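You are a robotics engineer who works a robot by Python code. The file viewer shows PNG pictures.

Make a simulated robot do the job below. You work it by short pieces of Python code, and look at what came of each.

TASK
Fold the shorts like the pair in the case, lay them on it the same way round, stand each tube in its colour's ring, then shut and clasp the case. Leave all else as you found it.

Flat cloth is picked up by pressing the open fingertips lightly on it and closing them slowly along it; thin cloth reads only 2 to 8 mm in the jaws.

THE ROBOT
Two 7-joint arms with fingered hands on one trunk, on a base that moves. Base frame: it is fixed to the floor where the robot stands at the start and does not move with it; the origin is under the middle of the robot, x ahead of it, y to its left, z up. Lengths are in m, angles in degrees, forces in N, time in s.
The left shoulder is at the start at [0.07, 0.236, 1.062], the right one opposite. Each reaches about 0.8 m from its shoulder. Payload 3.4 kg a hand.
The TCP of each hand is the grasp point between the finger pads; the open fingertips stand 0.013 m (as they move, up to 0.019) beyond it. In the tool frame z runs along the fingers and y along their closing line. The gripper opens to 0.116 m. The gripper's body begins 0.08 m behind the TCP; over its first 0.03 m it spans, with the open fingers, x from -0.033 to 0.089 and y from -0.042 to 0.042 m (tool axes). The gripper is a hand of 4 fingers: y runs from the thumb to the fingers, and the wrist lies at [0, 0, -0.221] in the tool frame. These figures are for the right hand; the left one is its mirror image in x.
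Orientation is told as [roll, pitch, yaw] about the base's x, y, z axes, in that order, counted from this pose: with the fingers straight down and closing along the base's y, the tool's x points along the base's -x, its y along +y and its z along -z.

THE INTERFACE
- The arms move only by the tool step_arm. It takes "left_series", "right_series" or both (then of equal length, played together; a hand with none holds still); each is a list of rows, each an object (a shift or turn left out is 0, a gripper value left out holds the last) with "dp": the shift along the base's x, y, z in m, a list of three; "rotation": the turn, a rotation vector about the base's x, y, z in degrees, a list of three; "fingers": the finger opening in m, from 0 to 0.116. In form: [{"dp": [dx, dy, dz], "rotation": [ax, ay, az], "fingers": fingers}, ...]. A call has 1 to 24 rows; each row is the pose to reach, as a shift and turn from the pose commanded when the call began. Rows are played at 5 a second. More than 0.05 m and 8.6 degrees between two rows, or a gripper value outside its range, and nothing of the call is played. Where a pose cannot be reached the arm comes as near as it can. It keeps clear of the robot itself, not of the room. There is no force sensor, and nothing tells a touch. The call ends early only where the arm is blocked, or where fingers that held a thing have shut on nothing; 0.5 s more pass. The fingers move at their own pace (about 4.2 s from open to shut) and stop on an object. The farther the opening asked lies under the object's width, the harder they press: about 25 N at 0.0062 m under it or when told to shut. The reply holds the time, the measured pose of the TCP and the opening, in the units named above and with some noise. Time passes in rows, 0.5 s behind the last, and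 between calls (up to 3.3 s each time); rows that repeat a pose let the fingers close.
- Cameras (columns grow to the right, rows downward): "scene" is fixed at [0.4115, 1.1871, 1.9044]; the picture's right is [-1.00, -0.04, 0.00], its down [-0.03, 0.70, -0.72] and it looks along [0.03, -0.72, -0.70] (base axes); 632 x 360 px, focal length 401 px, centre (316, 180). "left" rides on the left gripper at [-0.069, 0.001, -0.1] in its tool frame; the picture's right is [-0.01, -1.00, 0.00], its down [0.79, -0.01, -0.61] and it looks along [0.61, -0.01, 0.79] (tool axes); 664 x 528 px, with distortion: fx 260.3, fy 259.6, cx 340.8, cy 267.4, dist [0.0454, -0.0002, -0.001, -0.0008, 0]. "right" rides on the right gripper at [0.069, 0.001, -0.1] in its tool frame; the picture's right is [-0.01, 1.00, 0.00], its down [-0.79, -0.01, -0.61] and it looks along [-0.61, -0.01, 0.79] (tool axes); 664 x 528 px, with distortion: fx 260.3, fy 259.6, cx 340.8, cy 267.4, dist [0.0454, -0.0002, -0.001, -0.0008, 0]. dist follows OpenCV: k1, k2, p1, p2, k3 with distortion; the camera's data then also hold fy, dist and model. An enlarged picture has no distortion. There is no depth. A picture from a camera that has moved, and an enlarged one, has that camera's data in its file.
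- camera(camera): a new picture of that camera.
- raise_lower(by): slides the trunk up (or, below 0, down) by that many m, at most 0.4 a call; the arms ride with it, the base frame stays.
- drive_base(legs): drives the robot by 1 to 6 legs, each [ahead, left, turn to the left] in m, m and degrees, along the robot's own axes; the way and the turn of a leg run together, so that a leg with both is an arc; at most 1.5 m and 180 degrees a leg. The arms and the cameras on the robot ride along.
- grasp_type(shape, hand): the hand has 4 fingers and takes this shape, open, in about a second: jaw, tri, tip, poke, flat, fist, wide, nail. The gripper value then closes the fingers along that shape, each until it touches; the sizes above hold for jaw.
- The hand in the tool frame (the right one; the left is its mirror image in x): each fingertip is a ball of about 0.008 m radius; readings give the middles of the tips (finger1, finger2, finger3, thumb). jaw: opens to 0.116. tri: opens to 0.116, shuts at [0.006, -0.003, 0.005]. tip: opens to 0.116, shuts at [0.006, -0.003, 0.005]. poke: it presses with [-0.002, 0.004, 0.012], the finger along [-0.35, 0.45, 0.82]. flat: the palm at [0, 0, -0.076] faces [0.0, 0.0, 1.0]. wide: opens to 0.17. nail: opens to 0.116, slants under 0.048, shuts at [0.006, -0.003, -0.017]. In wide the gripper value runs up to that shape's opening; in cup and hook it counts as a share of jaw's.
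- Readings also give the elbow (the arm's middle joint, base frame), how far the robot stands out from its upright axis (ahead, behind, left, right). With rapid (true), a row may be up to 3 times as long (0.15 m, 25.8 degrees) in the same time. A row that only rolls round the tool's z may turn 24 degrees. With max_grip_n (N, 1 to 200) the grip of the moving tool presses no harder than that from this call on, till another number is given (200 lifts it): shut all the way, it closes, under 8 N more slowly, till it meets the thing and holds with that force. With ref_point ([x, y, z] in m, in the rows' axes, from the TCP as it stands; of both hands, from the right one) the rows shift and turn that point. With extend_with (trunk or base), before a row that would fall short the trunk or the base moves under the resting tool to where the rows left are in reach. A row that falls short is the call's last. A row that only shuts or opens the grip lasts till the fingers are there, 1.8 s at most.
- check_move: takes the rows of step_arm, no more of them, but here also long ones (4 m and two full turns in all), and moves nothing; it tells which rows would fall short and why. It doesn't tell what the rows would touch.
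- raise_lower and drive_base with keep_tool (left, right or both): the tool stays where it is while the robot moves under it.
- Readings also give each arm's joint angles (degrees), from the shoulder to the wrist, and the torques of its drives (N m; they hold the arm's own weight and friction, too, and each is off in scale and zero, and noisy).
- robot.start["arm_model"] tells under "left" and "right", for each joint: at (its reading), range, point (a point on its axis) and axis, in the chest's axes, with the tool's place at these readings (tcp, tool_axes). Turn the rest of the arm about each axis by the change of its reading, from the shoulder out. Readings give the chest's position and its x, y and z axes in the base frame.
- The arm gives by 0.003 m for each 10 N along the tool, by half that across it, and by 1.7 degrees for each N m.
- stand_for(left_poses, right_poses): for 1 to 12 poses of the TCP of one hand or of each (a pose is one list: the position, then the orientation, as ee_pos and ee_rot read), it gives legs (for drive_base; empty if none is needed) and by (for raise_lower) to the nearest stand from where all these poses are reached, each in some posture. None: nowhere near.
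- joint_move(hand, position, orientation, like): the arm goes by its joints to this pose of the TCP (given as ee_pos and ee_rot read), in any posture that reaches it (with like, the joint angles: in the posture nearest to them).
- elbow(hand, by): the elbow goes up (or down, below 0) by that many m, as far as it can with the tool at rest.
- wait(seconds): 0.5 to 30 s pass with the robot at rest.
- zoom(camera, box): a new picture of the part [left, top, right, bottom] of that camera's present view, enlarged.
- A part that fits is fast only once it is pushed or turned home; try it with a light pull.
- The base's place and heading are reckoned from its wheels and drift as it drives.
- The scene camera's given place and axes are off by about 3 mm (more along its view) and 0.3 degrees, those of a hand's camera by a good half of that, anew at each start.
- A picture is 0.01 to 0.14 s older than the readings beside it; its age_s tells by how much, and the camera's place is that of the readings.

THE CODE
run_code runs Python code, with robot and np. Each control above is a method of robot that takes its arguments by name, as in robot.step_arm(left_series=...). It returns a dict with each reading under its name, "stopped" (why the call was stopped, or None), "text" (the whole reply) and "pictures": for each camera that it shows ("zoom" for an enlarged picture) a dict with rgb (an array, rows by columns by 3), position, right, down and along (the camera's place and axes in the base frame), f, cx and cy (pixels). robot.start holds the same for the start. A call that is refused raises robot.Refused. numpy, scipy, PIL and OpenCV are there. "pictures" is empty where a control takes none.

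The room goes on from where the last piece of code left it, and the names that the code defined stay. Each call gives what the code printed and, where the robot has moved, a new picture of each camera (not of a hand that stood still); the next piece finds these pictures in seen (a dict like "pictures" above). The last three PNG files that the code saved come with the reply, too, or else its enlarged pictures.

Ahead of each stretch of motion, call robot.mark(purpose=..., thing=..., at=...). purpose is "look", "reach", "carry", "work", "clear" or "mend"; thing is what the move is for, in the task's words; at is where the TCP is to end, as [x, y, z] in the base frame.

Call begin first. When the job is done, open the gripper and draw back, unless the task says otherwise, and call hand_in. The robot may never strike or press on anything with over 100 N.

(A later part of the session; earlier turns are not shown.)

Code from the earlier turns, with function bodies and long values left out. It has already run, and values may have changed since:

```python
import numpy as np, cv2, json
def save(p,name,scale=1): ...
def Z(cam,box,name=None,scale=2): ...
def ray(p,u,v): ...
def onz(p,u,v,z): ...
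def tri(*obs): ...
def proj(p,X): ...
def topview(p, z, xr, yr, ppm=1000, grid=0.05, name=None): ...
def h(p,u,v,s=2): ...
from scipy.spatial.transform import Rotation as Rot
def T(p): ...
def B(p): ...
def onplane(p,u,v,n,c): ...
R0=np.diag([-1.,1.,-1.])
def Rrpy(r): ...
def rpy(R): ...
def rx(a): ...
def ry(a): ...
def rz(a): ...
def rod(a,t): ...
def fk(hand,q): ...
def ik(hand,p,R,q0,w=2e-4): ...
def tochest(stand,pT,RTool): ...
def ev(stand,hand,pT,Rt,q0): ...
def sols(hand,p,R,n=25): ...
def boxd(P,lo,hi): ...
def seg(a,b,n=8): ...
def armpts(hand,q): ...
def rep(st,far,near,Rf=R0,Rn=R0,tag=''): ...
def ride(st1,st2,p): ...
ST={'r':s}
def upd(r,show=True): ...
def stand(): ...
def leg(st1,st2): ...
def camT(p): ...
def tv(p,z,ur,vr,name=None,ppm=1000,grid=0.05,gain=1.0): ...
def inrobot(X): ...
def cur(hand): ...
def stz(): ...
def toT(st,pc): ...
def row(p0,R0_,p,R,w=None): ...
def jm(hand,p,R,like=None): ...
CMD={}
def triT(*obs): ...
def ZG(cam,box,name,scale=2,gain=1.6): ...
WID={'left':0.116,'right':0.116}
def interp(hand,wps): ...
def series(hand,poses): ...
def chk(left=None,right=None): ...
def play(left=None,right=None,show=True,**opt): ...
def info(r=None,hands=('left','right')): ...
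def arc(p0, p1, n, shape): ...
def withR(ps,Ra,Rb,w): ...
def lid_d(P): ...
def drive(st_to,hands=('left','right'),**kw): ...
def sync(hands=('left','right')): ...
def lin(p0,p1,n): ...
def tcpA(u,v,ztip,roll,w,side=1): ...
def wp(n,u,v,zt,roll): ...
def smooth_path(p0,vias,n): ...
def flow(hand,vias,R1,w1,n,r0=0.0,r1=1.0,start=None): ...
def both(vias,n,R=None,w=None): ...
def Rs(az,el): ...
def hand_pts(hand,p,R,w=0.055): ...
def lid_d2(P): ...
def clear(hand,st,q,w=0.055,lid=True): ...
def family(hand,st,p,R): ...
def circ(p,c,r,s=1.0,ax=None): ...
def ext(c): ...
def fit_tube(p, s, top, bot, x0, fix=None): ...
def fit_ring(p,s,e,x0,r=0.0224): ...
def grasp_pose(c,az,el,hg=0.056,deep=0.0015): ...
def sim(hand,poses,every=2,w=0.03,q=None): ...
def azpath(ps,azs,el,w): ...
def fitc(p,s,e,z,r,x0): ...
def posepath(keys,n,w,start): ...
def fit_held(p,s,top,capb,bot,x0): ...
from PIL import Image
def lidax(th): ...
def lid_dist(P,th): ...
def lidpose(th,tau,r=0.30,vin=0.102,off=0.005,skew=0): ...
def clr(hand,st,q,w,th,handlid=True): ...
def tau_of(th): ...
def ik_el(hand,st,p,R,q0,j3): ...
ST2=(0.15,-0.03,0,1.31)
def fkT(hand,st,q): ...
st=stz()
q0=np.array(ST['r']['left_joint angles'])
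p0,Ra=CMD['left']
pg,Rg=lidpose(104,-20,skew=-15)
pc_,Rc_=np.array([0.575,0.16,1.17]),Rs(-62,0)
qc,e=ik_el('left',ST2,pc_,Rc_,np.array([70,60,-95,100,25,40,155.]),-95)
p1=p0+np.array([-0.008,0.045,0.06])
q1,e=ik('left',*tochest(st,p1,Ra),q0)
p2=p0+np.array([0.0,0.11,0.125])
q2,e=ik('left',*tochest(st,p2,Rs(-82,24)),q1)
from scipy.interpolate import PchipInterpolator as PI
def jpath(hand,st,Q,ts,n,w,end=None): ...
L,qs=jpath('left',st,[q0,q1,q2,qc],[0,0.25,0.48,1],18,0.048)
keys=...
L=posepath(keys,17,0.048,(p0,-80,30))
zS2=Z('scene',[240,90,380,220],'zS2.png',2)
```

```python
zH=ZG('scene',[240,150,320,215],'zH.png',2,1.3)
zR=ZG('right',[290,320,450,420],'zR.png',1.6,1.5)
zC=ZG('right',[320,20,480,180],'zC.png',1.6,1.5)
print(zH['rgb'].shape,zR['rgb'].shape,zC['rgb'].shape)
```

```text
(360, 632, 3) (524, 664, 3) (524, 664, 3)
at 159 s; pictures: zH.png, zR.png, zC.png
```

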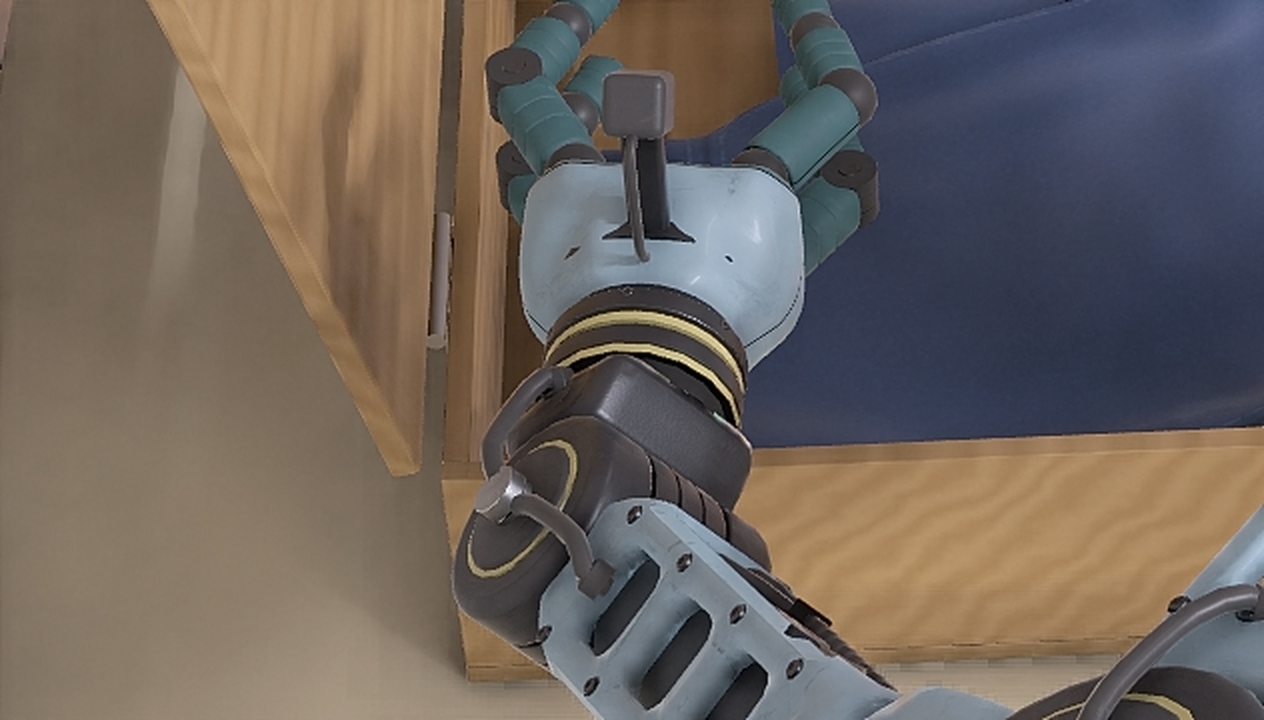

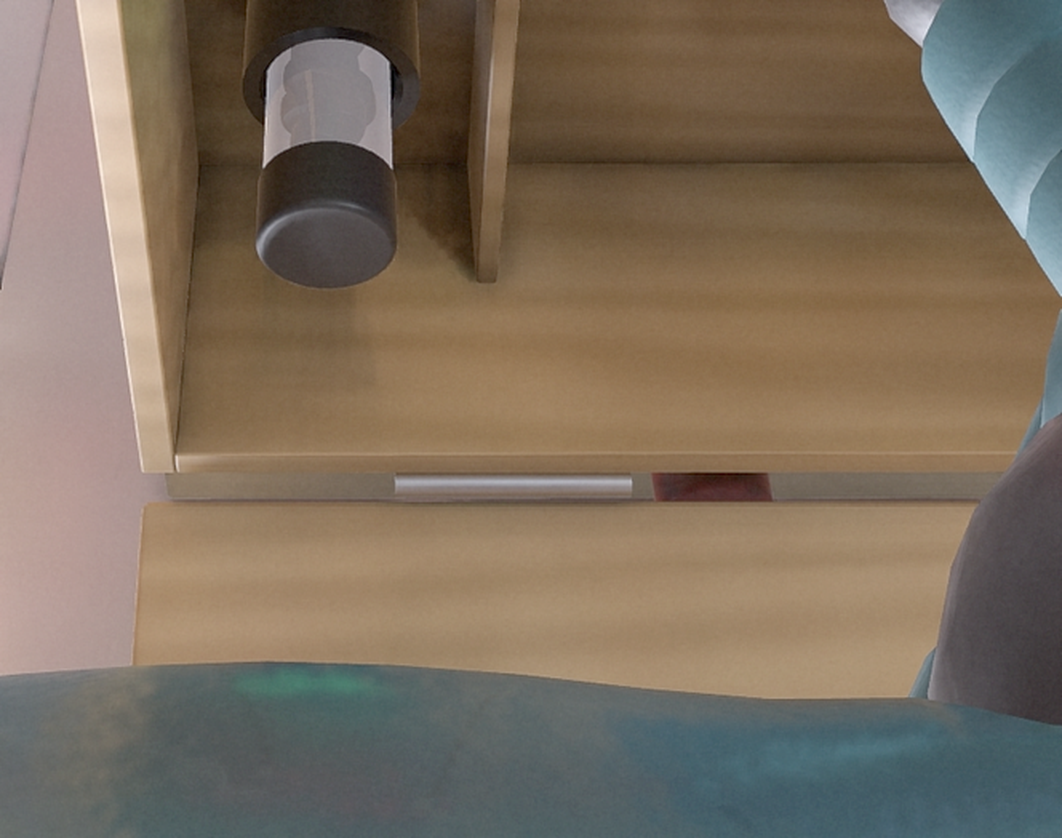

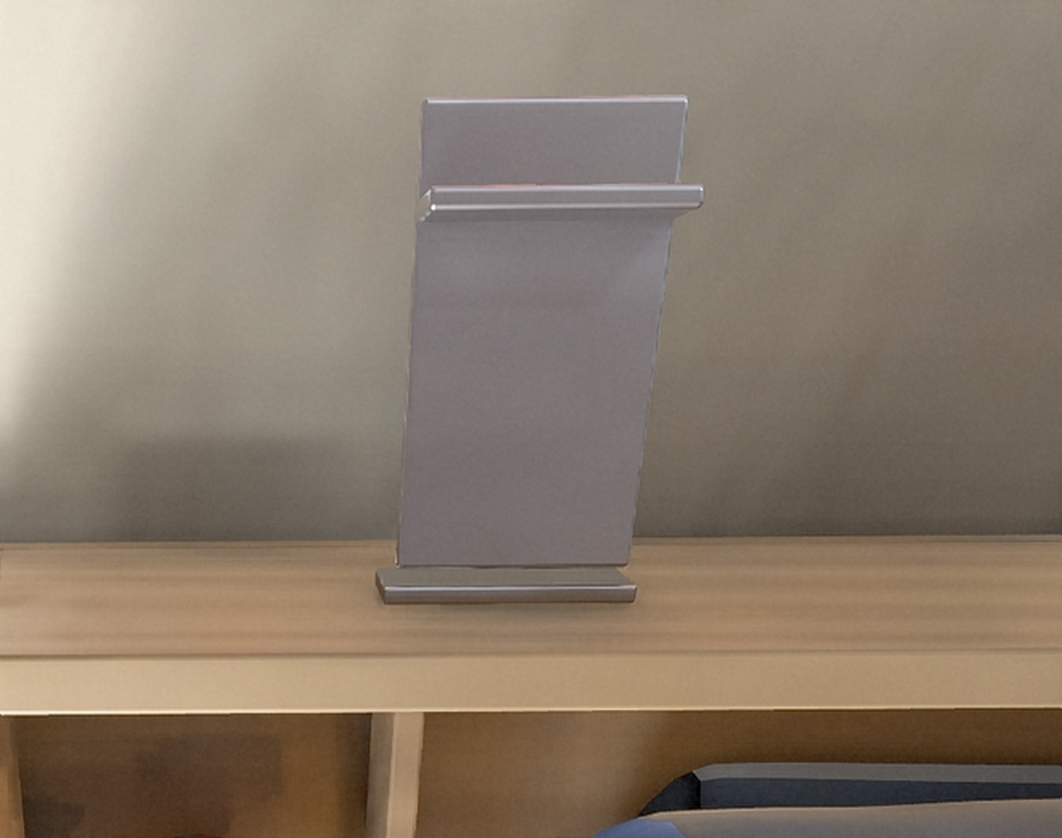

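```python
print('hinge R +v end',triT(h(zR,632,484,1.6),h(zS2,381,245)))
print('hinge R -v end',triT(h(zR,395,484,1.6),h(zS2,383,198)))
print('case back right top corner',triT(h(zR,141,472,1.6),h(zS2,391,151)))
print('lid inner bottom right',triT(h(zR,144,503,1.6),h(zS2,380,146)))
nv=B([0,1,0])
for nm,(x,y) in dict(lidin=(419,470),lidout=(391,475),casetop=(442,478),casebot=(468,681)).items(): print(nm,T(onplane(*h(zH,x,y),nv,0.122)).round(4))
print('barrel',T(onz(*h(zH,436,342),0.862)).round(4))
print('lid top inner/outer',T(onplane(*h(zS2,131,122),nv,0.122)).round(4),T(onplane(*h(zS2,119,125),nv,0.122)).round(4))
print('clasp end R',triT(h(zC,424,98,1.6),h(zS2,941,233)))
print('clasp end L',triT(h(zC,688,95,1.6),h(zS2,944,265)))
print('hook top R',triT(h(zC,432,196,1.6),h(zS2,923,217)))
print('hook top L',triT(h(zC,703,195,1.6),h(zS2,927,250)))
```

```text
hinge R +v end (array([ 0.6618, -0.2221,  0.8588]), [0.0, 0.0])
hinge R -v end (array([ 0.6622, -0.2831,  0.8583]), [0.0003, 0.0003])
case back right top corner (array([ 0.6579, -0.3483,  0.857 ]), [0.0007, 0.0007])
lid inner bottom right (array([ 0.6659, -0.3481,  0.8616]), [0.0, 0.0])
lidin [0.6657 0.122  0.8602]
lidout [0.675  0.122  0.8585]
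casetop [0.6586 0.122  0.856 ]
casebot [0.659  0.122  0.7555]
barrel [0.6619 0.0642 0.862 ]
lid top inner/outer [0.7549 0.122  1.2127] [0.7616 0.122  1.2111]
clasp end R (array([ 0.2216, -0.2618,  0.8187]), [0.0007, 0.0007])
clasp end L (array([ 0.2233, -0.2223,  0.8175]), [0.0011, 0.0011])
hook top R (array([ 0.2353, -0.2619,  0.8351]), [0.0013, 0.0013])
hook top L (array([ 0.2367, -0.2221,  0.8331]), [0.0025, 0.0025])
at 159 s; pictures: none, as the robot has not moved
```

```python
HG=np.array([0.662,0,0.860])
def lid_dist(P,th):
    d,n=lidax(th);X=np.atleast_2d(P)-HG;L=np.stack([X@d,X[:,1],X@n],1)
    return np.minimum(boxd(L,np.array([0.003,-0.345,0.002]),np.array([0.369,0.122,0.012])),boxd(L,np.array([0.36,-0.145,0.002]),np.array([0.40,-0.075,0.012])))
robot.mark(purpose='reach',thing='lid of the case',at=B([0.58,0.16,1.17]).tolist())
upd(robot.raise_lower(by=0.18));sync()
r=drive((0.15,-0.03,0));sync()
print(r['text'][:400])
```

```text
t=161.3 stopped=None base(T) 0.1033 0.1548 -35.30 chest z 1.310
  left T [0.5671 0.0644 1.1696] rpyT [-159.1  -89.8   62.2] w 0.0475 q [57, 93, -86, 123, 23, 38, 136]
  right T [ 0.3054 -0.2944  1.18  ] rpyT [-0.2  0.2 -0.1] w 0.0691 q [90, 63, -73, 114, 97, -106, -72]
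t=163.9 stopped=None base(T) 0.1505 -0.0324 0.40 chest z 1.310
  left T [0.5822 0.1639 1.1697] rpyT [-156.4  -89.8   94.9] w 0.0475 q [57, 93, -86, 123, 23, 38, 136]
  right T [ 0.5773 -0.2802  1.1801] rpyT [-0.1  0.2 35.4] w 0.0691 q [90, 63, -73, 114, 97, -106, -73]
clock: 163.9
left_ee_pos: [0.5627, 0.2219, 1.1697]
left_ee_rot: [-156.4, -89.8, 100.7]
left_gripper_width: 0.0475
left_shape: jaw
left_fingertips: [[-0.019, 0.0323, 0.0038], [0.0191, 0.0322, 0.0051], [0.0185, -0.0324, 0.0051], [-0.0179, -0.0316, 0.0053]]
left_joint angles: [57.2, 93.2, -86.2, 122.8, 22.6, 37.7, 135.8]
left_joint torques: [6.39, 5.58, 5.52, 1.04, 0.36, 0.66, 0.02]
left_elbow: [0.18
at 164 s; pictures: scene, right, left
```

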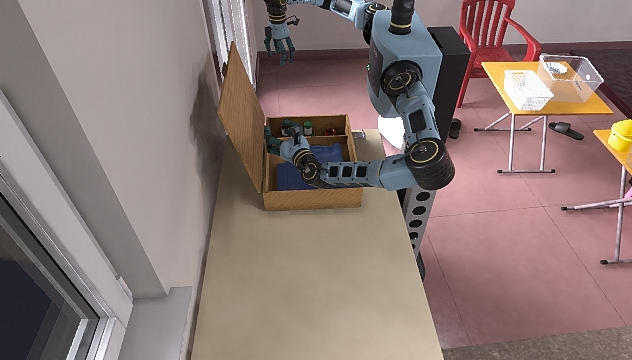

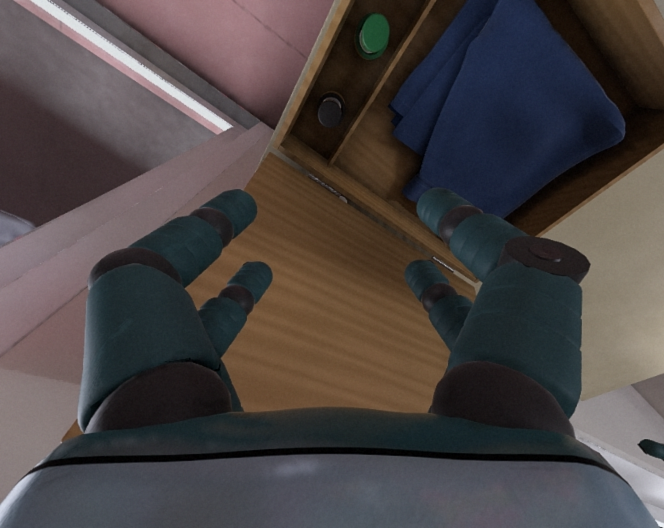

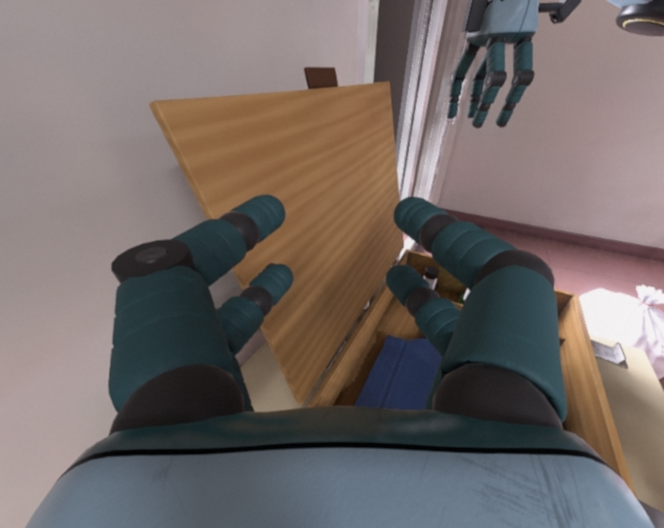

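```python
from PIL import ImageDraw
def lidcorners(th,off=(0,0,0)):
    d,n=lidax(th);C={}
    for i,a in enumerate((0.004,0.3676)):
        for j,v in enumerate((-0.342,0.122)):
            for k,b in enumerate((0.003,0.012)): C[i,j,k]=HG+a*d+b*n+[0,v,0]+np.array(off)
    return C
def boxc(lo,hi,off=(0,0,0)):
    return {(i,j,k):np.array([(lo,hi)[i][0],(lo,hi)[j][1],(lo,hi)[k][2]])+np.array(off) for i in(0,1) for j in(0,1) for k in(0,1)}
def overlay(p,boxes,name,s=1.6,gain=1.3):
    im=Image.fromarray(np.clip(255*(p['rgb']/255.)**(1/gain),0,255).astype(np.uint8));im=im.resize((int(im.width*s),int(im.height*s)),Image.LANCZOS);dr=ImageDraw.Draw(im);c=camT(p)
    for C in boxes:
        for a in C:
            for b in C:
                if a<b and sum(x!=y for x,y in zip(a,b))==1:
                    P=C[a]+np.linspace(0,1,40)[:,None]*(C[b]-C[a]);X=P-c['position'];ok=(X@c['along'])>0.35*np.linalg.norm(X,axis=1)
                    if ok.sum()>1:
                        uv=(proj(c,P[ok])+.5)*s-.5;dr.line([tuple(x) for x in uv],fill=(0,255,255),width=1)
    im.save(name)
zl1=Z('left',[120,40,420,280]);zr1=Z('right',[240,0,480,190]);zl2=Z('left',[250,330,370,425])
CB=boxc((0.294,-0.342,0.76),(0.658,0.122,0.861))
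overlay(zl1,[lidcorners(104.2)],'a.png');overlay(zr1,[lidcorners(104.2),CB],'b.png');overlay(zl2,[lidcorners(104.2),CB],'c.png')
```

```text
at 164 s; pictures: a.png, b.png, c.png
```

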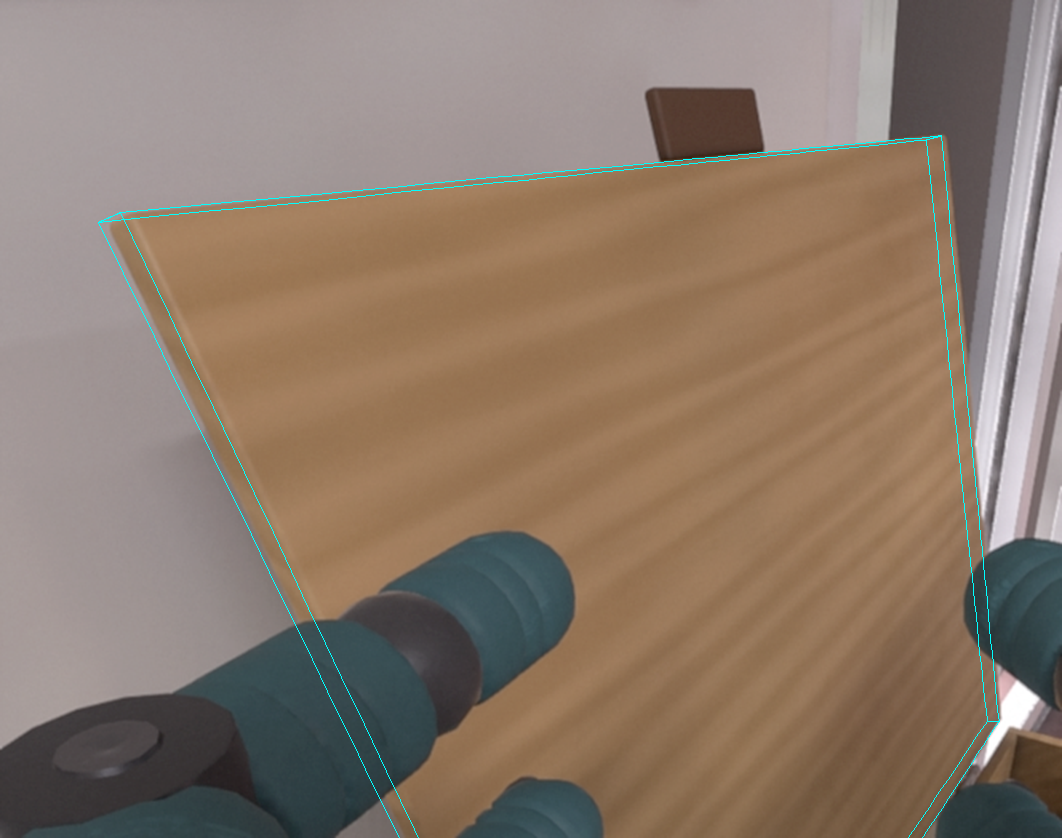

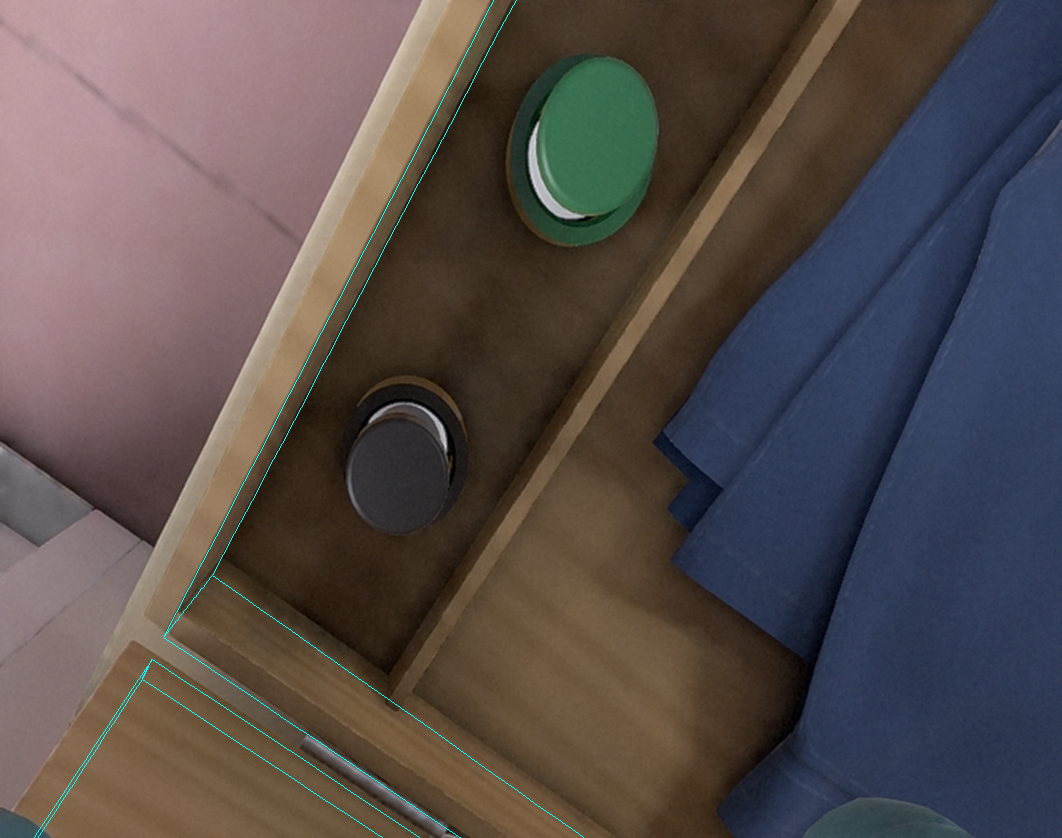

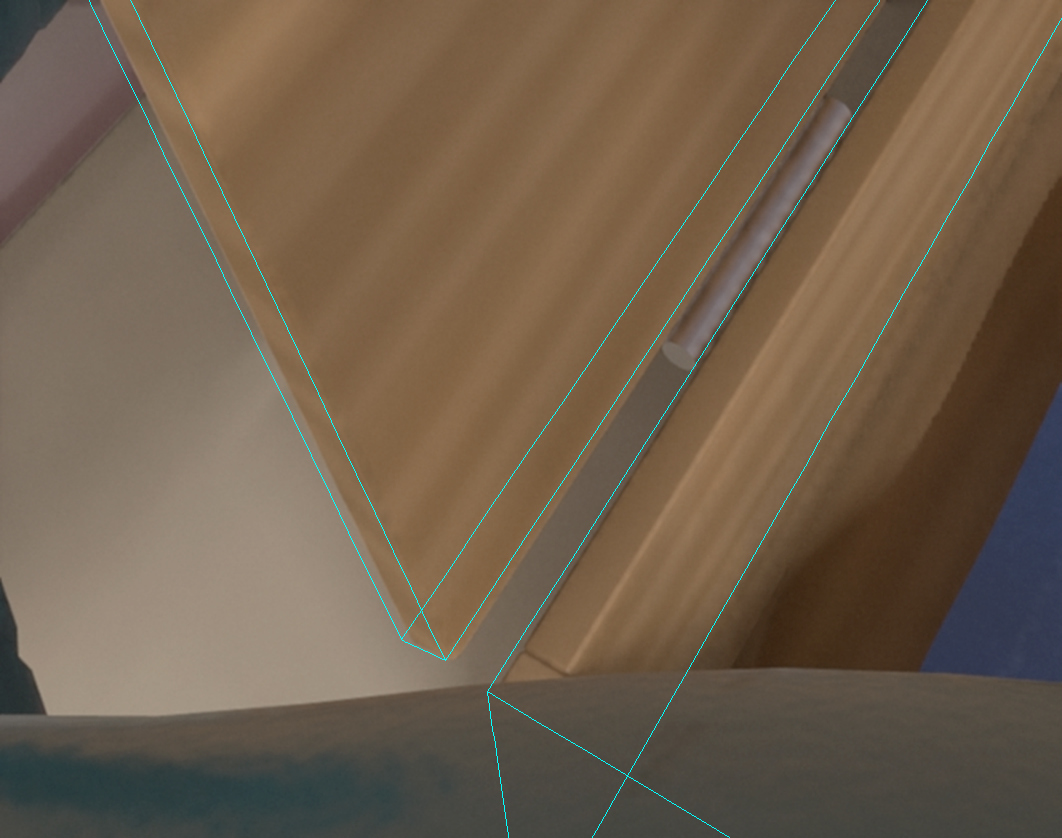

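```python
print('lid in bottom right',triT(h(zl1,1003,716,1.6),h(zr1,135,640,1.6)),T(onz(*h(zr1,135,640,1.6),0.863)).round(4))
print('case back right',T(onz(*h(zr1,145,616,1.6),0.860)).round(4))
print('lid in bottom left',T(onz(*h(zl2,453,660,1.6),0.863)).round(4),'barrel',T(onz(*h(zl2,679,356,1.6),0.860)).round(4))
print('lid top left inner',T(onplane(*h(zl1,131,214,1.6),nv,0.120)).round(4),'outer',T(onplane(*h(zl1,108,225,1.6),nv,0.120)).round(4))
print('black',T(onz(*h(zr1,397,475,1.6),0.847)).round(4),T(onz(*h(zr1,404,452,1.6),0.803)).round(4),'green',T(onz(*h(zr1,599,134,1.6),0.847)).round(4),T(onz(*h(zr1,582,147,1.6),0.803)).round(4))
print('tab',T(onplane(*h(zl1,648,89,1.6),nv,-0.08)).round(4),T(onplane(*h(zl1,753,89,1.6),nv,-0.14)).round(4))
```

```text
lid in bottom right (array([ 0.6645, -0.3493,  0.8641]), [0.0011, 0.0011]) [ 0.6637 -0.3494  0.863 ]
case back right [ 0.6559 -0.3502  0.86  ]
lid in bottom left [0.6649 0.1213 0.863 ] barrel [0.6618 0.0574 0.86  ]
lid top left inner [0.755  0.12   1.2152] outer [0.7643 0.12   1.2127]
black [ 0.5748 -0.3033  0.847 ] [ 0.573  -0.3036  0.803 ] green [ 0.473  -0.3028  0.847 ] [ 0.4735 -0.3035  0.803 ]
tab [ 0.766  -0.08    1.2356] [ 0.7587 -0.14    1.2358]
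at 164 s; pictures: none, as the robot has not moved
```

```python
HG=np.array([0.6612,0,0.860])
CASE=[((0.293,0.111,0.76),(0.657,0.121,0.861)),((0.293,-0.350,0.76),(0.657,-0.339,0.861)),((0.293,-0.350,0.76),(0.304,0.121,0.861)),((0.646,-0.350,0.76),(0.657,0.121,0.861)),((0.3,-0.260,0.76),(0.65,-0.253,0.811)),((0.33,-0.245,0.76),(0.61,0.09,0.803))]
def lid_dist(P,th):
    d,n=lidax(th);X=np.atleast_2d(P)-HG;L=np.stack([X@d,X[:,1],X@n],1)
    return np.minimum(boxd(L,np.array([0.003,-0.350,0.003]),np.array([0.369,0.121,0.012])),boxd(L,np.array([0.36,-0.145,0.003]),np.array([0.40,-0.08,0.02])))
def skew_of(th): return float(np.interp(th,[0,60,104.2],[0,0,-15]))
def LP(th,**k): return lidpose(th,tau_of(th),**{**dict(r=0.30,vin=0.099,off=0.0075,skew=skew_of(th)),**k})
def sim2(hand,poses,ths,q=None,every=2):
    st=stz();q=np.array(ST['r'][hand+'_joint angles']) if q is None else q
    for i,((p,R,w),th) in enumerate(zip(poses,ths)):
        q,e=ik(hand,*tochest(st,p,R),q)
        if i%every==every-1 or i==len(poses)-1: print(i+1,round(th),p.round(3),q.round(0).astype(int),'%.4f'%e,clr(hand,st,q,w,th))
    return q
pg,Rg=LP(104.2);print(pg)
LA=flow('left',[np.array([0.675,0.168,1.156]),pg+[-0.006,0.042,-0.002],pg],Rg,0.048,12,0,0.7)
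LA+=[(pg,Rg,w) for w in np.linspace(0.048,0.018,7)[1:]]
def yawpath(vias,y0,y1,n,w,start=None):
    p0=CMD['right'][0] if start is None else start
    ps=smooth_path(p0,vias,n)
    return [(p,rz(y0+(y1-y0)*(i+1)/n)@R0,w) for i,p in enumerate(ps)]
RA=yawpath([np.array([0.59,-0.40,1.15]),np.array([0.62,-0.485,1.09])],35.4,-110,18,0.068)
qL=sim2('left',LA,[104.2]*18);qR=sim2('right',RA,[104.2]*18)
t=chk(LA,RA)
```

```text
[0.7401 0.1035 1.1482]
2 104 [0.61  0.166 1.166] [ 58  86 -86 113  21  42 144] 0.0000 {'case': 0.28, 'lidH': 0.1, 'lidA': 0.28, 'wall': 0.215, 'el': [0.26, 0.47, 1.29]}
4 104 [0.647 0.168 1.16 ] [ 60  78 -86 102  19  46 151] 0.0000 {'case': 0.273, 'lidH': 0.069, 'lidA': 0.254, 'wall': 0.176, 'el': [0.29, 0.47, 1.27]}
6 104 [0.689 0.167 1.154] [ 62  68 -86  89  19  51 158] 0.0000 {'case': 0.263, 'lidH': 0.043, 'lidA': 0.229, 'wall': 0.133, 'el': [0.33, 0.45, 1.25]}
8 104 [0.729 0.151 1.147] [ 63  57 -87  76  19  55 163] 0.0000 {'case': 0.244, 'lidH': 0.027, 'lidA': 0.196, 'wall': 0.092, 'el': [0.37, 0.42, 1.23]}
10 104 [0.738 0.128 1.146] [ 63  54 -87  75  19  53 163] 0.0000 {'case': 0.231, 'lidH': 0.017, 'lidA': 0.171, 'wall': 0.083, 'el': [0.38, 0.41, 1.23]}
12 104 [0.74  0.104 1.148] [ 63  52 -86  77  20  50 162] 0.0000 {'case': 0.222, 'lidH': 0.015, 'lidA': 0.147, 'wall': 0.081, 'el': [0.39, 0.4, 1.23]}
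14 104 [0.74  0.104 1.148] [ 63  52 -86  77  20  50 162] 0.0000 {'case': 0.222, 'lidH': 0.011, 'lidA': 0.147, 'wall': 0.084, 'el': [0.39, 0.4, 1.23]}
16 104 [0.74  0.104 1.148] [ 63  52 -86  77  20  50 162] 0.0000 {'case': 0.222, 'lidH': 0.007, 'lidA': 0.147, 'wall': 0.086, 'el': [0.39, 0.4, 1.23]}
18 104 [0.74  0.104 1.148] [ 63  52 -86  77  20  50 162] 0.0000 {'case': 0.222, 'lidH': 0.002, 'lidA': 0.147, 'wall': 0.088, 'el': [0.39, 0.4, 1.23]}
2 104 [ 0.578 -0.298  1.178] [  90   64  -73  112   96 -105  -60] 0.0000 {'case': 0.303, 'lidH': 0.121, 'lidA': 0.204, 'wall': 0.222, 'el': [0.37, -0.5, 1.32]}
4 104 [ 0.58  -0.323  1.174] [  89   68  -74  112   95 -104  -48] 0.0000 {'case': 0.299, 'lidH': 0.129, 'lidA': 0.2, 'wall': 0.218, 'el': [0.35, -0.51, 1.32]}
6 104 [ 0.583 -0.351  1.167] [  88   71  -74  110   94 -104  -37] 0.0000 {'case': 0.293, 'lidH': 0.117, 'lidA': 0.193, 'wall': 0.216, 'el': [0.34, -0.52, 1.32]}
8 104 [ 0.587 -0.38   1.157] [  87   74  -75  107   93 -102  -27] 0.0000 {'case': 0.282, 'lidH': 0.102, 'lidA': 0.185, 'wall': 0.216, 'el': [0.33, -0.52, 1.31]}
10 104 [ 0.592 -0.409  1.146] [  86   76  -76  104   92 -101  -16] 0.0000 {'case': 0.272, 'lidH': 0.096, 'lidA': 0.18, 'wall': 0.211, 'el': [0.32, -0.53, 1.31]}
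12 104 [ 0.599 -0.434  1.132] [ 85  77 -77 100  90 -98  -5] 0.0000 {'case': 0.261, 'lidH': 0.101, 'lidA': 0.174, 'wall': 0.2, 'el': [0.31, -0.53, 1.31]}
14 104 [ 0.607 -0.456  1.116] [ 84  77 -78  96  89 -96   7] 0.0000 {'case': 0.253, 'lidH': 0.101, 'lidA': 0.168, 'wall': 0.192, 'el': [0.31, -0.53, 1.31]}
16 104 [ 0.614 -0.473  1.101] [ 82  76 -79  92  88 -94  19] 0.0000 {'case': 0.247, 'lidH': 0.115, 'lidA': 0.165, 'wall': 0.186, 'el': [0.31, -0.53, 1.3]}
18 104 [ 0.62  -0.485  1.09 ] [ 81  75 -79  88  88 -92  33] 0.0000 {'case': 0.237, 'lidH': 0.101, 'lidA': 0.163, 'wall': 0.178, 'el': [0.32, -0.53, 1.3]}
every row is in reach
at 164 s; pictures: scene
```

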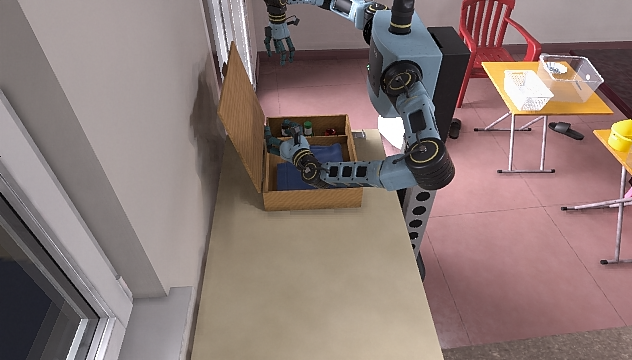

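```python
LA=LA[:12]+[(pg,Rg,0.018)]*6
robot.mark(purpose='reach',thing='lid of the case',at=B(pg).tolist())
r=play(LA,RA,max_grip_n=30);info()
z=Z('scene',[195,60,315,170],'a.png',2)
```

```text
t=168.8 stopped=None base(T) 0.1505 -0.0324 0.40 chest z 1.313
  left T [0.7399 0.1037 1.1483] rpyT [-116.1  -69.6   47.9] w 0.0171 q [61, 52, -84, 78, 18, 49, 162]
  right T [ 0.6188 -0.4852  1.0903] rpyT [  -0.1    0.2 -110.1] w 0.0691 q [77, 77, -75, 90, 87, -92, 33]
left err [-0.0002  0.0001  0.0001] tips [[-0.0192, 0.0172, 0.0037], [0.019, 0.0169, 0.0052], [0.0183, -0.0179, 0.0048], [-0.0185, -0.0177, 0.0048]] tq [14.27, 2.38, 6.53, 0.62, 0.43, 0.56, 0.08]
right err [-0.0012 -0.0002  0.0003] tips [[0.0186, 0.0426, 0.0049], [-0.0195, 0.042, 0.0047], [-0.0189, -0.0418, 0.0056], [0.0186, -0.0419, 0.0047]] tq [8.54, 1.89, 6.85, -0.18, 0.0, -0.08, 0.01]
at 169 s; pictures: scene, right, left, a.png
```

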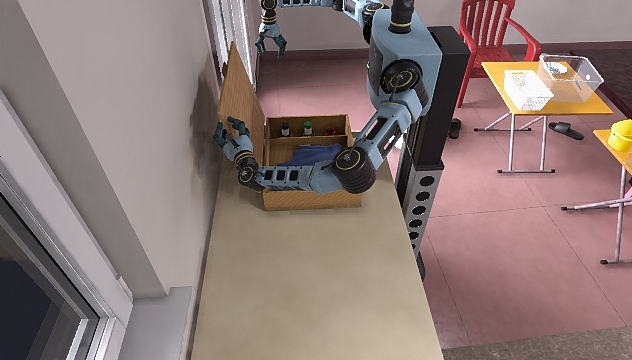

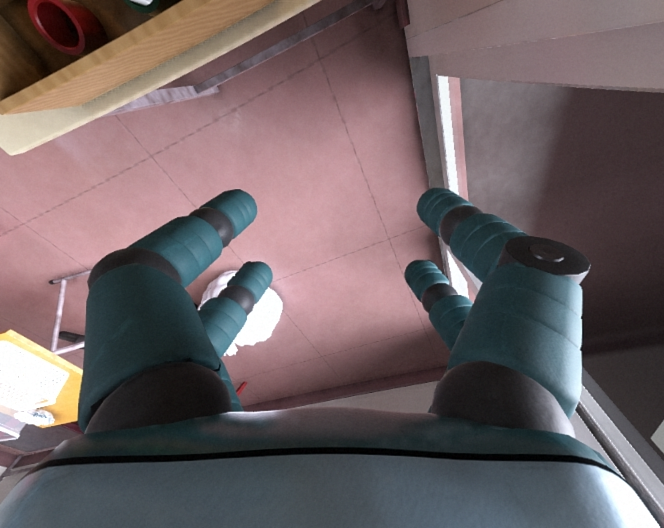

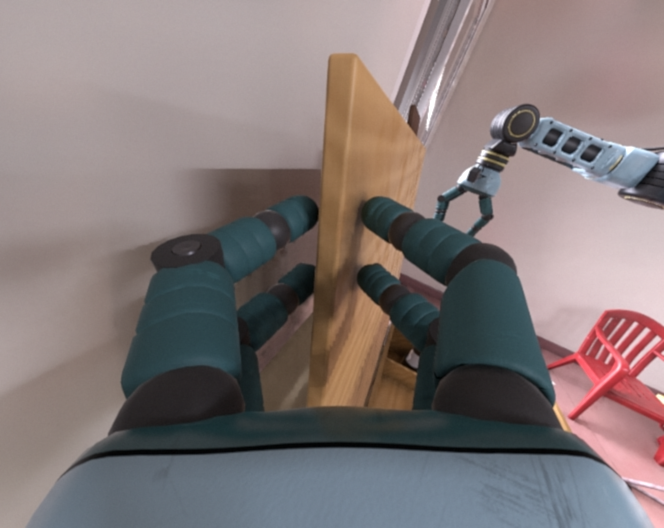

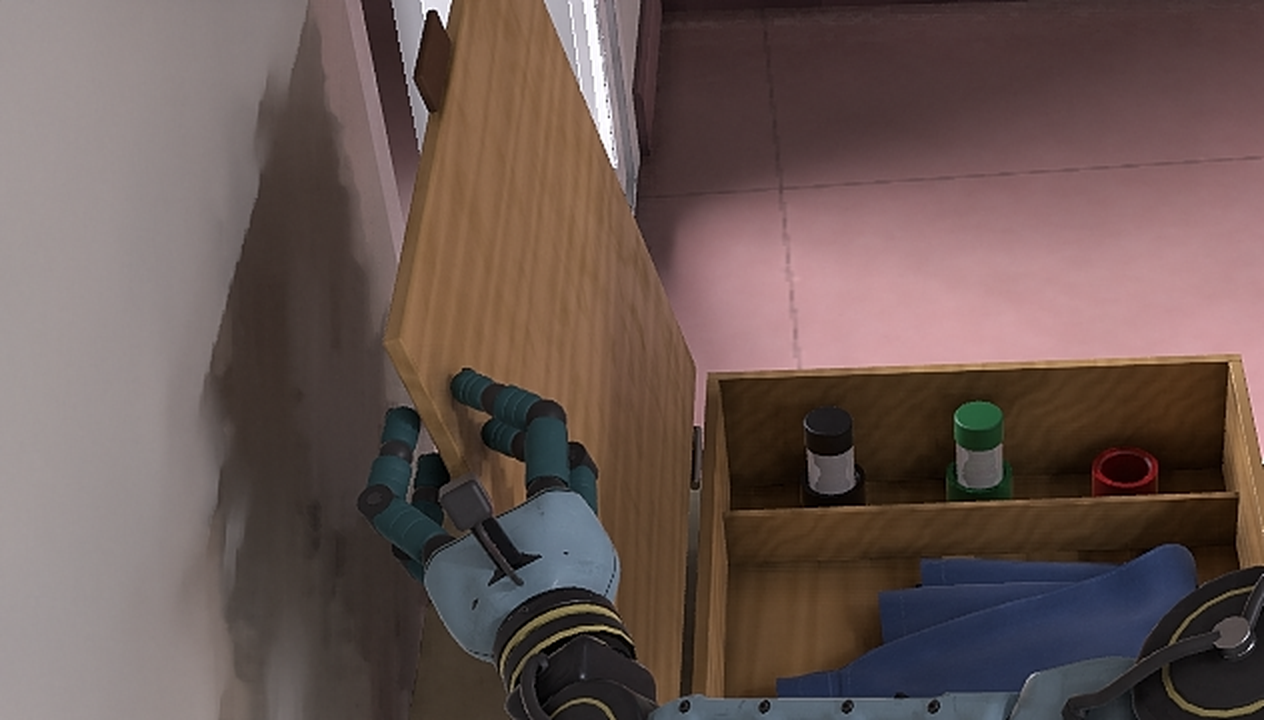

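```python
def ease(t): return t*t*(3-2*t)*0.7+0.3*t
TH1=33
ths=[104.2+(TH1-104.2)*ease(min(1,i/17)) for i in range(1,25)]
LB=[(*LP(th),0.018) for th in ths]
hov=np.array([0.709,-0.203,0.895])
K=np.array([CMD['right'][0],[0.675,-0.485,1.04],[0.708,-0.44,0.975],[0.712,-0.31,0.925],hov]);f=PI([0,7,13,19,24],K,axis=0)
RB=[]
for i in range(1,25):
    s=i if i<=20 else 20+4*np.sin((i-20)/4*np.pi/2)
    RB.append((f(i),rz(-110-70*min(1,i/15))@R0,0.045))
qL=sim2('left',LB,ths,every=4);qR=sim2('right',RB,ths,every=1)
t=chk(LB,RB)
```

```text
4 92 [0.679 0.104 1.159] [ 60  58 -83  84  13  57 152] 0.0000 {'case': 0.23, 'lidH': 0.003, 'lidA': 0.15, 'wall': 0.143, 'el': [0.36, 0.42, 1.23]}
8 71 [0.573 0.104 1.146] [ 58  69 -84  99   1  63 135] 0.0000 {'case': 0.24, 'lidH': 0.003, 'lidA': 0.154, 'wall': 0.231, 'el': [0.32, 0.45, 1.25]}
12 50 [0.473 0.104 1.094] [ 52  80 -87 114 -11  59 111] 0.0000 {'case': 0.186, 'lidH': 0.003, 'lidA': 0.154, 'wall': 0.306, 'el': [0.28, 0.47, 1.27]}
16 35 [0.42  0.104 1.038] [ 46  82 -90 118 -19  53  92] 0.0000 {'case': 0.134, 'lidH': 0.003, 'lidA': 0.154, 'wall': 0.353, 'el': [0.26, 0.47, 1.27]}
20 33 [0.414 0.104 1.031] [ 45  82 -91 118 -19  52  89] 0.0000 {'case': 0.127, 'lidH': 0.003, 'lidA': 0.154, 'wall': 0.359, 'el': [0.26, 0.47, 1.27]}
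24 33 [0.414 0.104 1.031] [ 45  82 -91 118 -19  52  89] 0.0000 {'case': 0.127, 'lidH': 0.003, 'lidA': 0.154, 'wall': 0.359, 'el': [0.26, 0.47, 1.27]}
1 102 [ 0.629 -0.485  1.085] [ 77  73 -75  86  86 -92  37] 0.0000 {'case': 0.233, 'lidH': 0.083, 'lidA': 0.147, 'wall': 0.173, 'el': [0.33, -0.52, 1.3]}
2 100 [ 0.638 -0.485  1.078] [ 77  71 -75  83  86 -91  41] 0.0000 {'case': 0.227, 'lidH': 0.066, 'lidA': 0.129, 'wall': 0.165, 'el': [0.33, -0.52, 1.29]}
3 96 [ 0.646 -0.485  1.072] [ 76  69 -76  80  85 -91  45] 0.0000 {'case': 0.221, 'lidH': 0.056, 'lidA': 0.112, 'wall': 0.158, 'el': [0.34, -0.51, 1.29]}
4 92 [ 0.654 -0.485  1.064] [ 76  68 -76  78  85 -90  49] 0.0000 {'case': 0.214, 'lidH': 0.06, 'lidA': 0.099, 'wall': 0.146, 'el': [0.35, -0.51, 1.29]}
5 88 [ 0.661 -0.485  1.057] [ 75  66 -76  75  84 -89  53] 0.0000 {'case': 0.206, 'lidH': 0.077, 'lidA': 0.094, 'wall': 0.134, 'el': [0.36, -0.51, 1.29]}
6 82 [ 0.668 -0.485  1.048] [ 75  64 -76  73  84 -88  56] 0.0000 {'case': 0.199, 'lidH': 0.076, 'lidA': 0.094, 'wall': 0.123, 'el': [0.36, -0.5, 1.28]}
7 77 [ 0.675 -0.485  1.04 ] [ 74  62 -76  70  83 -87  60] 0.0000 {'case': 0.192, 'lidH': 0.082, 'lidA': 0.095, 'wall': 0.113, 'el': [0.37, -0.5, 1.28]}
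8 71 [ 0.682 -0.483  1.03 ] [ 74  60 -76  67  83 -86  64] 0.0000 {'case': 0.184, 'lidH': 0.094, 'lidA': 0.095, 'wall': 0.103, 'el': [0.38, -0.49, 1.27]}
9 66 [ 0.689 -0.478  1.02 ] [ 73  58 -77  65  82 -85  68] 0.0000 {'case': 0.174, 'lidH': 0.101, 'lidA': 0.093, 'wall': 0.093, 'el': [0.39, -0.48, 1.27]}
10 60 [ 0.695 -0.471  1.008] [ 72  56 -77  63  82 -84  73] 0.0000 {'case': 0.162, 'lidH': 0.105, 'lidA': 0.093, 'wall': 0.083, 'el': [0.39, -0.48, 1.27]}
11 55 [ 0.701 -0.462  0.996] [ 71  53 -77  61  82 -83  78] 0.0000 {'case': 0.15, 'lidH': 0.106, 'lidA': 0.095, 'wall': 0.076, 'el': [0.4, -0.47, 1.26]}
12 50 [ 0.706 -0.451  0.985] [ 71  52 -78  60  81 -81  84] 0.0000 {'case': 0.134, 'lidH': 0.101, 'lidA': 0.093, 'wall': 0.07, 'el': [0.41, -0.46, 1.26]}
13 45 [ 0.708 -0.44   0.975] [ 70  50 -78  59  81 -80  90] 0.0000 {'case': 0.12, 'lidH': 0.094, 'lidA': 0.099, 'wall': 0.066, 'el': [0.41, -0.46, 1.25]}
14 41 [ 0.709 -0.426  0.966] [ 69  49 -79  60  80 -79  96] 0.0000 {'case': 0.105, 'lidH': 0.085, 'lidA': 0.108, 'wall': 0.064, 'el': [0.41, -0.45, 1.25]}
15 37 [ 0.71  -0.406  0.957] [ 69  47 -79  61  80 -79 104] 0.0000 {'case': 0.091, 'lidH': 0.074, 'lidA': 0.119, 'wall': 0.063, 'el': [0.42, -0.45, 1.24]}
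16 35 [ 0.711 -0.383  0.948] [ 68  45 -80  62  79 -78 107] 0.0000 {'case': 0.08, 'lidH': 0.065, 'lidA': 0.126, 'wall': 0.062, 'el': [0.42, -0.44, 1.24]}
17 33 [ 0.711 -0.358  0.94 ] [ 67  43 -80  63  78 -77 110] 0.0000 {'case': 0.073, 'lidH': 0.059, 'lidA': 0.13, 'wall': 0.062, 'el': [0.43, -0.43, 1.23]}
18 33 [ 0.712 -0.333  0.932] [ 67  41 -81  64  77 -77 113] 0.0000 {'case': 0.066, 'lidH': 0.053, 'lidA': 0.124, 'wall': 0.061, 'el': [0.43, -0.42, 1.23]}
19 33 [ 0.712 -0.31   0.925] [ 66  38 -81  64  76 -76 116] 0.0000 {'case': 0.06, 'lidH': 0.047, 'lidA': 0.119, 'wall': 0.061, 'el': [0.44, -0.41, 1.22]}
20 33 [ 0.712 -0.288  0.918] [ 66  36 -82  63  75 -76 118] 0.0000 {'case': 0.054, 'lidH': 0.041, 'lidA': 0.114, 'wall': 0.061, 'el': [0.44, -0.4, 1.22]}
21 33 [ 0.712 -0.267  0.912] [ 66  33 -82  63  75 -76 121] 0.0000 {'case': 0.049, 'lidH': 0.035, 'lidA': 0.11, 'wall': 0.061, 'el': [0.45, -0.39, 1.22]}
22 33 [ 0.711 -0.246  0.906] [ 65  30 -83  62  74 -75 123] 0.0000 {'case': 0.044, 'lidH': 0.03, 'lidA': 0.106, 'wall': 0.062, 'el': [0.45, -0.38, 1.21]}
23 33 [ 0.71  -0.224  0.9  ] [ 65  27 -83  60  73 -75 125] 0.0000 {'case': 0.039, 'lidH': 0.026, 'lidA': 0.104, 'wall': 0.063, 'el': [0.46, -0.37, 1.21]}
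24 33 [ 0.709 -0.203  0.895] [ 65  24 -84  59  72 -75 126] 0.0000 {'case': 0.035, 'lidH': 0.022, 'lidA': 0.102, 'wall': 0.064, 'el': [0.46, -0.35, 1.21]}
every row is in reach
at 169 s; pictures: scene
```

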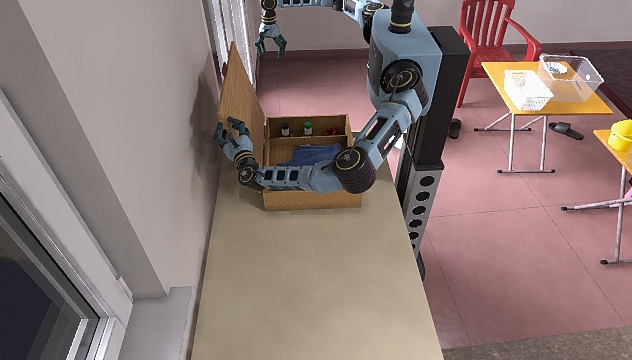

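```python
TH1=38
ths=[104.2+(TH1-104.2)*ease(min(1,i/17)) for i in range(1,25)]
LB=[(*LP(th),0.018) for th in ths]
RB=[(f(i) if i<=19 else f(19+5*np.sin((i-19)/5*np.pi/2)**1.25),R,w) for i,(p,R,w) in zip(range(1,25),RB)]
print([p.round(3).tolist() for p,_,_ in RB[-7:]])
robot.mark(purpose='reach',thing='red tube (the lid is tipped forward to get at it)',at=B(hov).tolist())
r=play(LB,RB);info()
```

```text
[[0.712, -0.333, 0.932], [0.712, -0.31, 0.925], [0.712, -0.285, 0.917], [0.711, -0.255, 0.908], [0.71, -0.228, 0.901], [0.709, -0.209, 0.897], [0.709, -0.203, 0.895]]
t=175.0 stopped=None base(T) 0.1505 -0.0324 0.40 chest z 1.310
  left T [0.4282 0.105  1.0514] rpyT [ 76.3 -37.9 179.8] w 0.0191 q [48, 83, -90, 119, -18, 54, 96]
  right T [ 0.7077 -0.203   0.8954] rpyT [  -0.1   -0.2 -179.9] w 0.0447 q [67, 27, -87, 62, 75, -74, 128]
left err [-0.0019  0.0011 -0.0001] tips [[-0.0186, 0.0172, 0.0053], [0.0192, 0.0173, 0.0048], [0.0183, -0.0179, 0.0048], [-0.0179, -0.0165, 0.0043]] tq [8.07, 6.0, 6.14, 1.35, 1.05, 0.39, 0.15]
right err [-0.0013  0.      0.0004] tips [[0.0195, 0.0298, 0.0046], [-0.0188, 0.0303, 0.0038], [-0.0186, -0.031, 0.0048], [0.0193, -0.0306, 0.0053]] tq [13.09, 1.01, 5.35, 0.76, -0.01, 0.08, -0.06]
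at 175 s; pictures: scene, right, left
```

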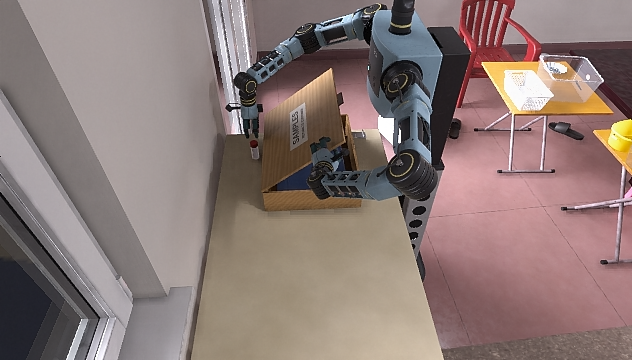

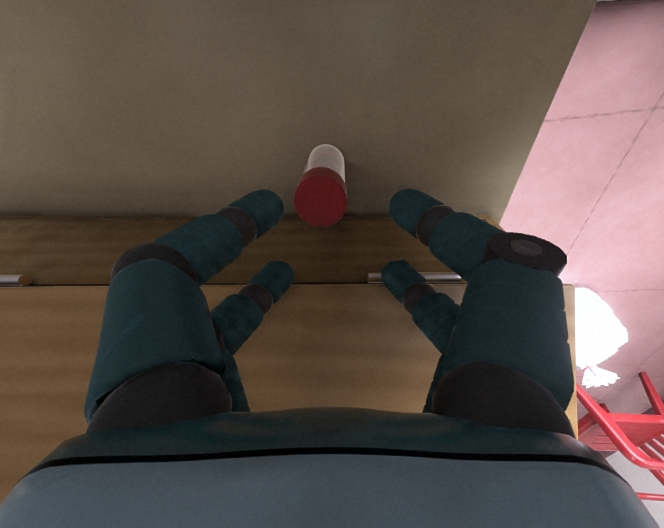

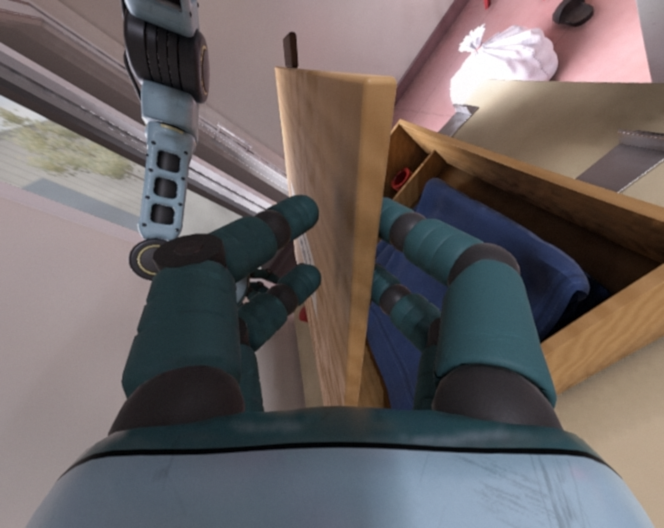

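```python
zt=ZG('right',[260,130,385,240],'a.png',1.6,1.6)
zs=ZG('scene',[225,85,345,175],'b.png',2,1.3)
```

```text
at 175 s; pictures: a.png, b.png
```

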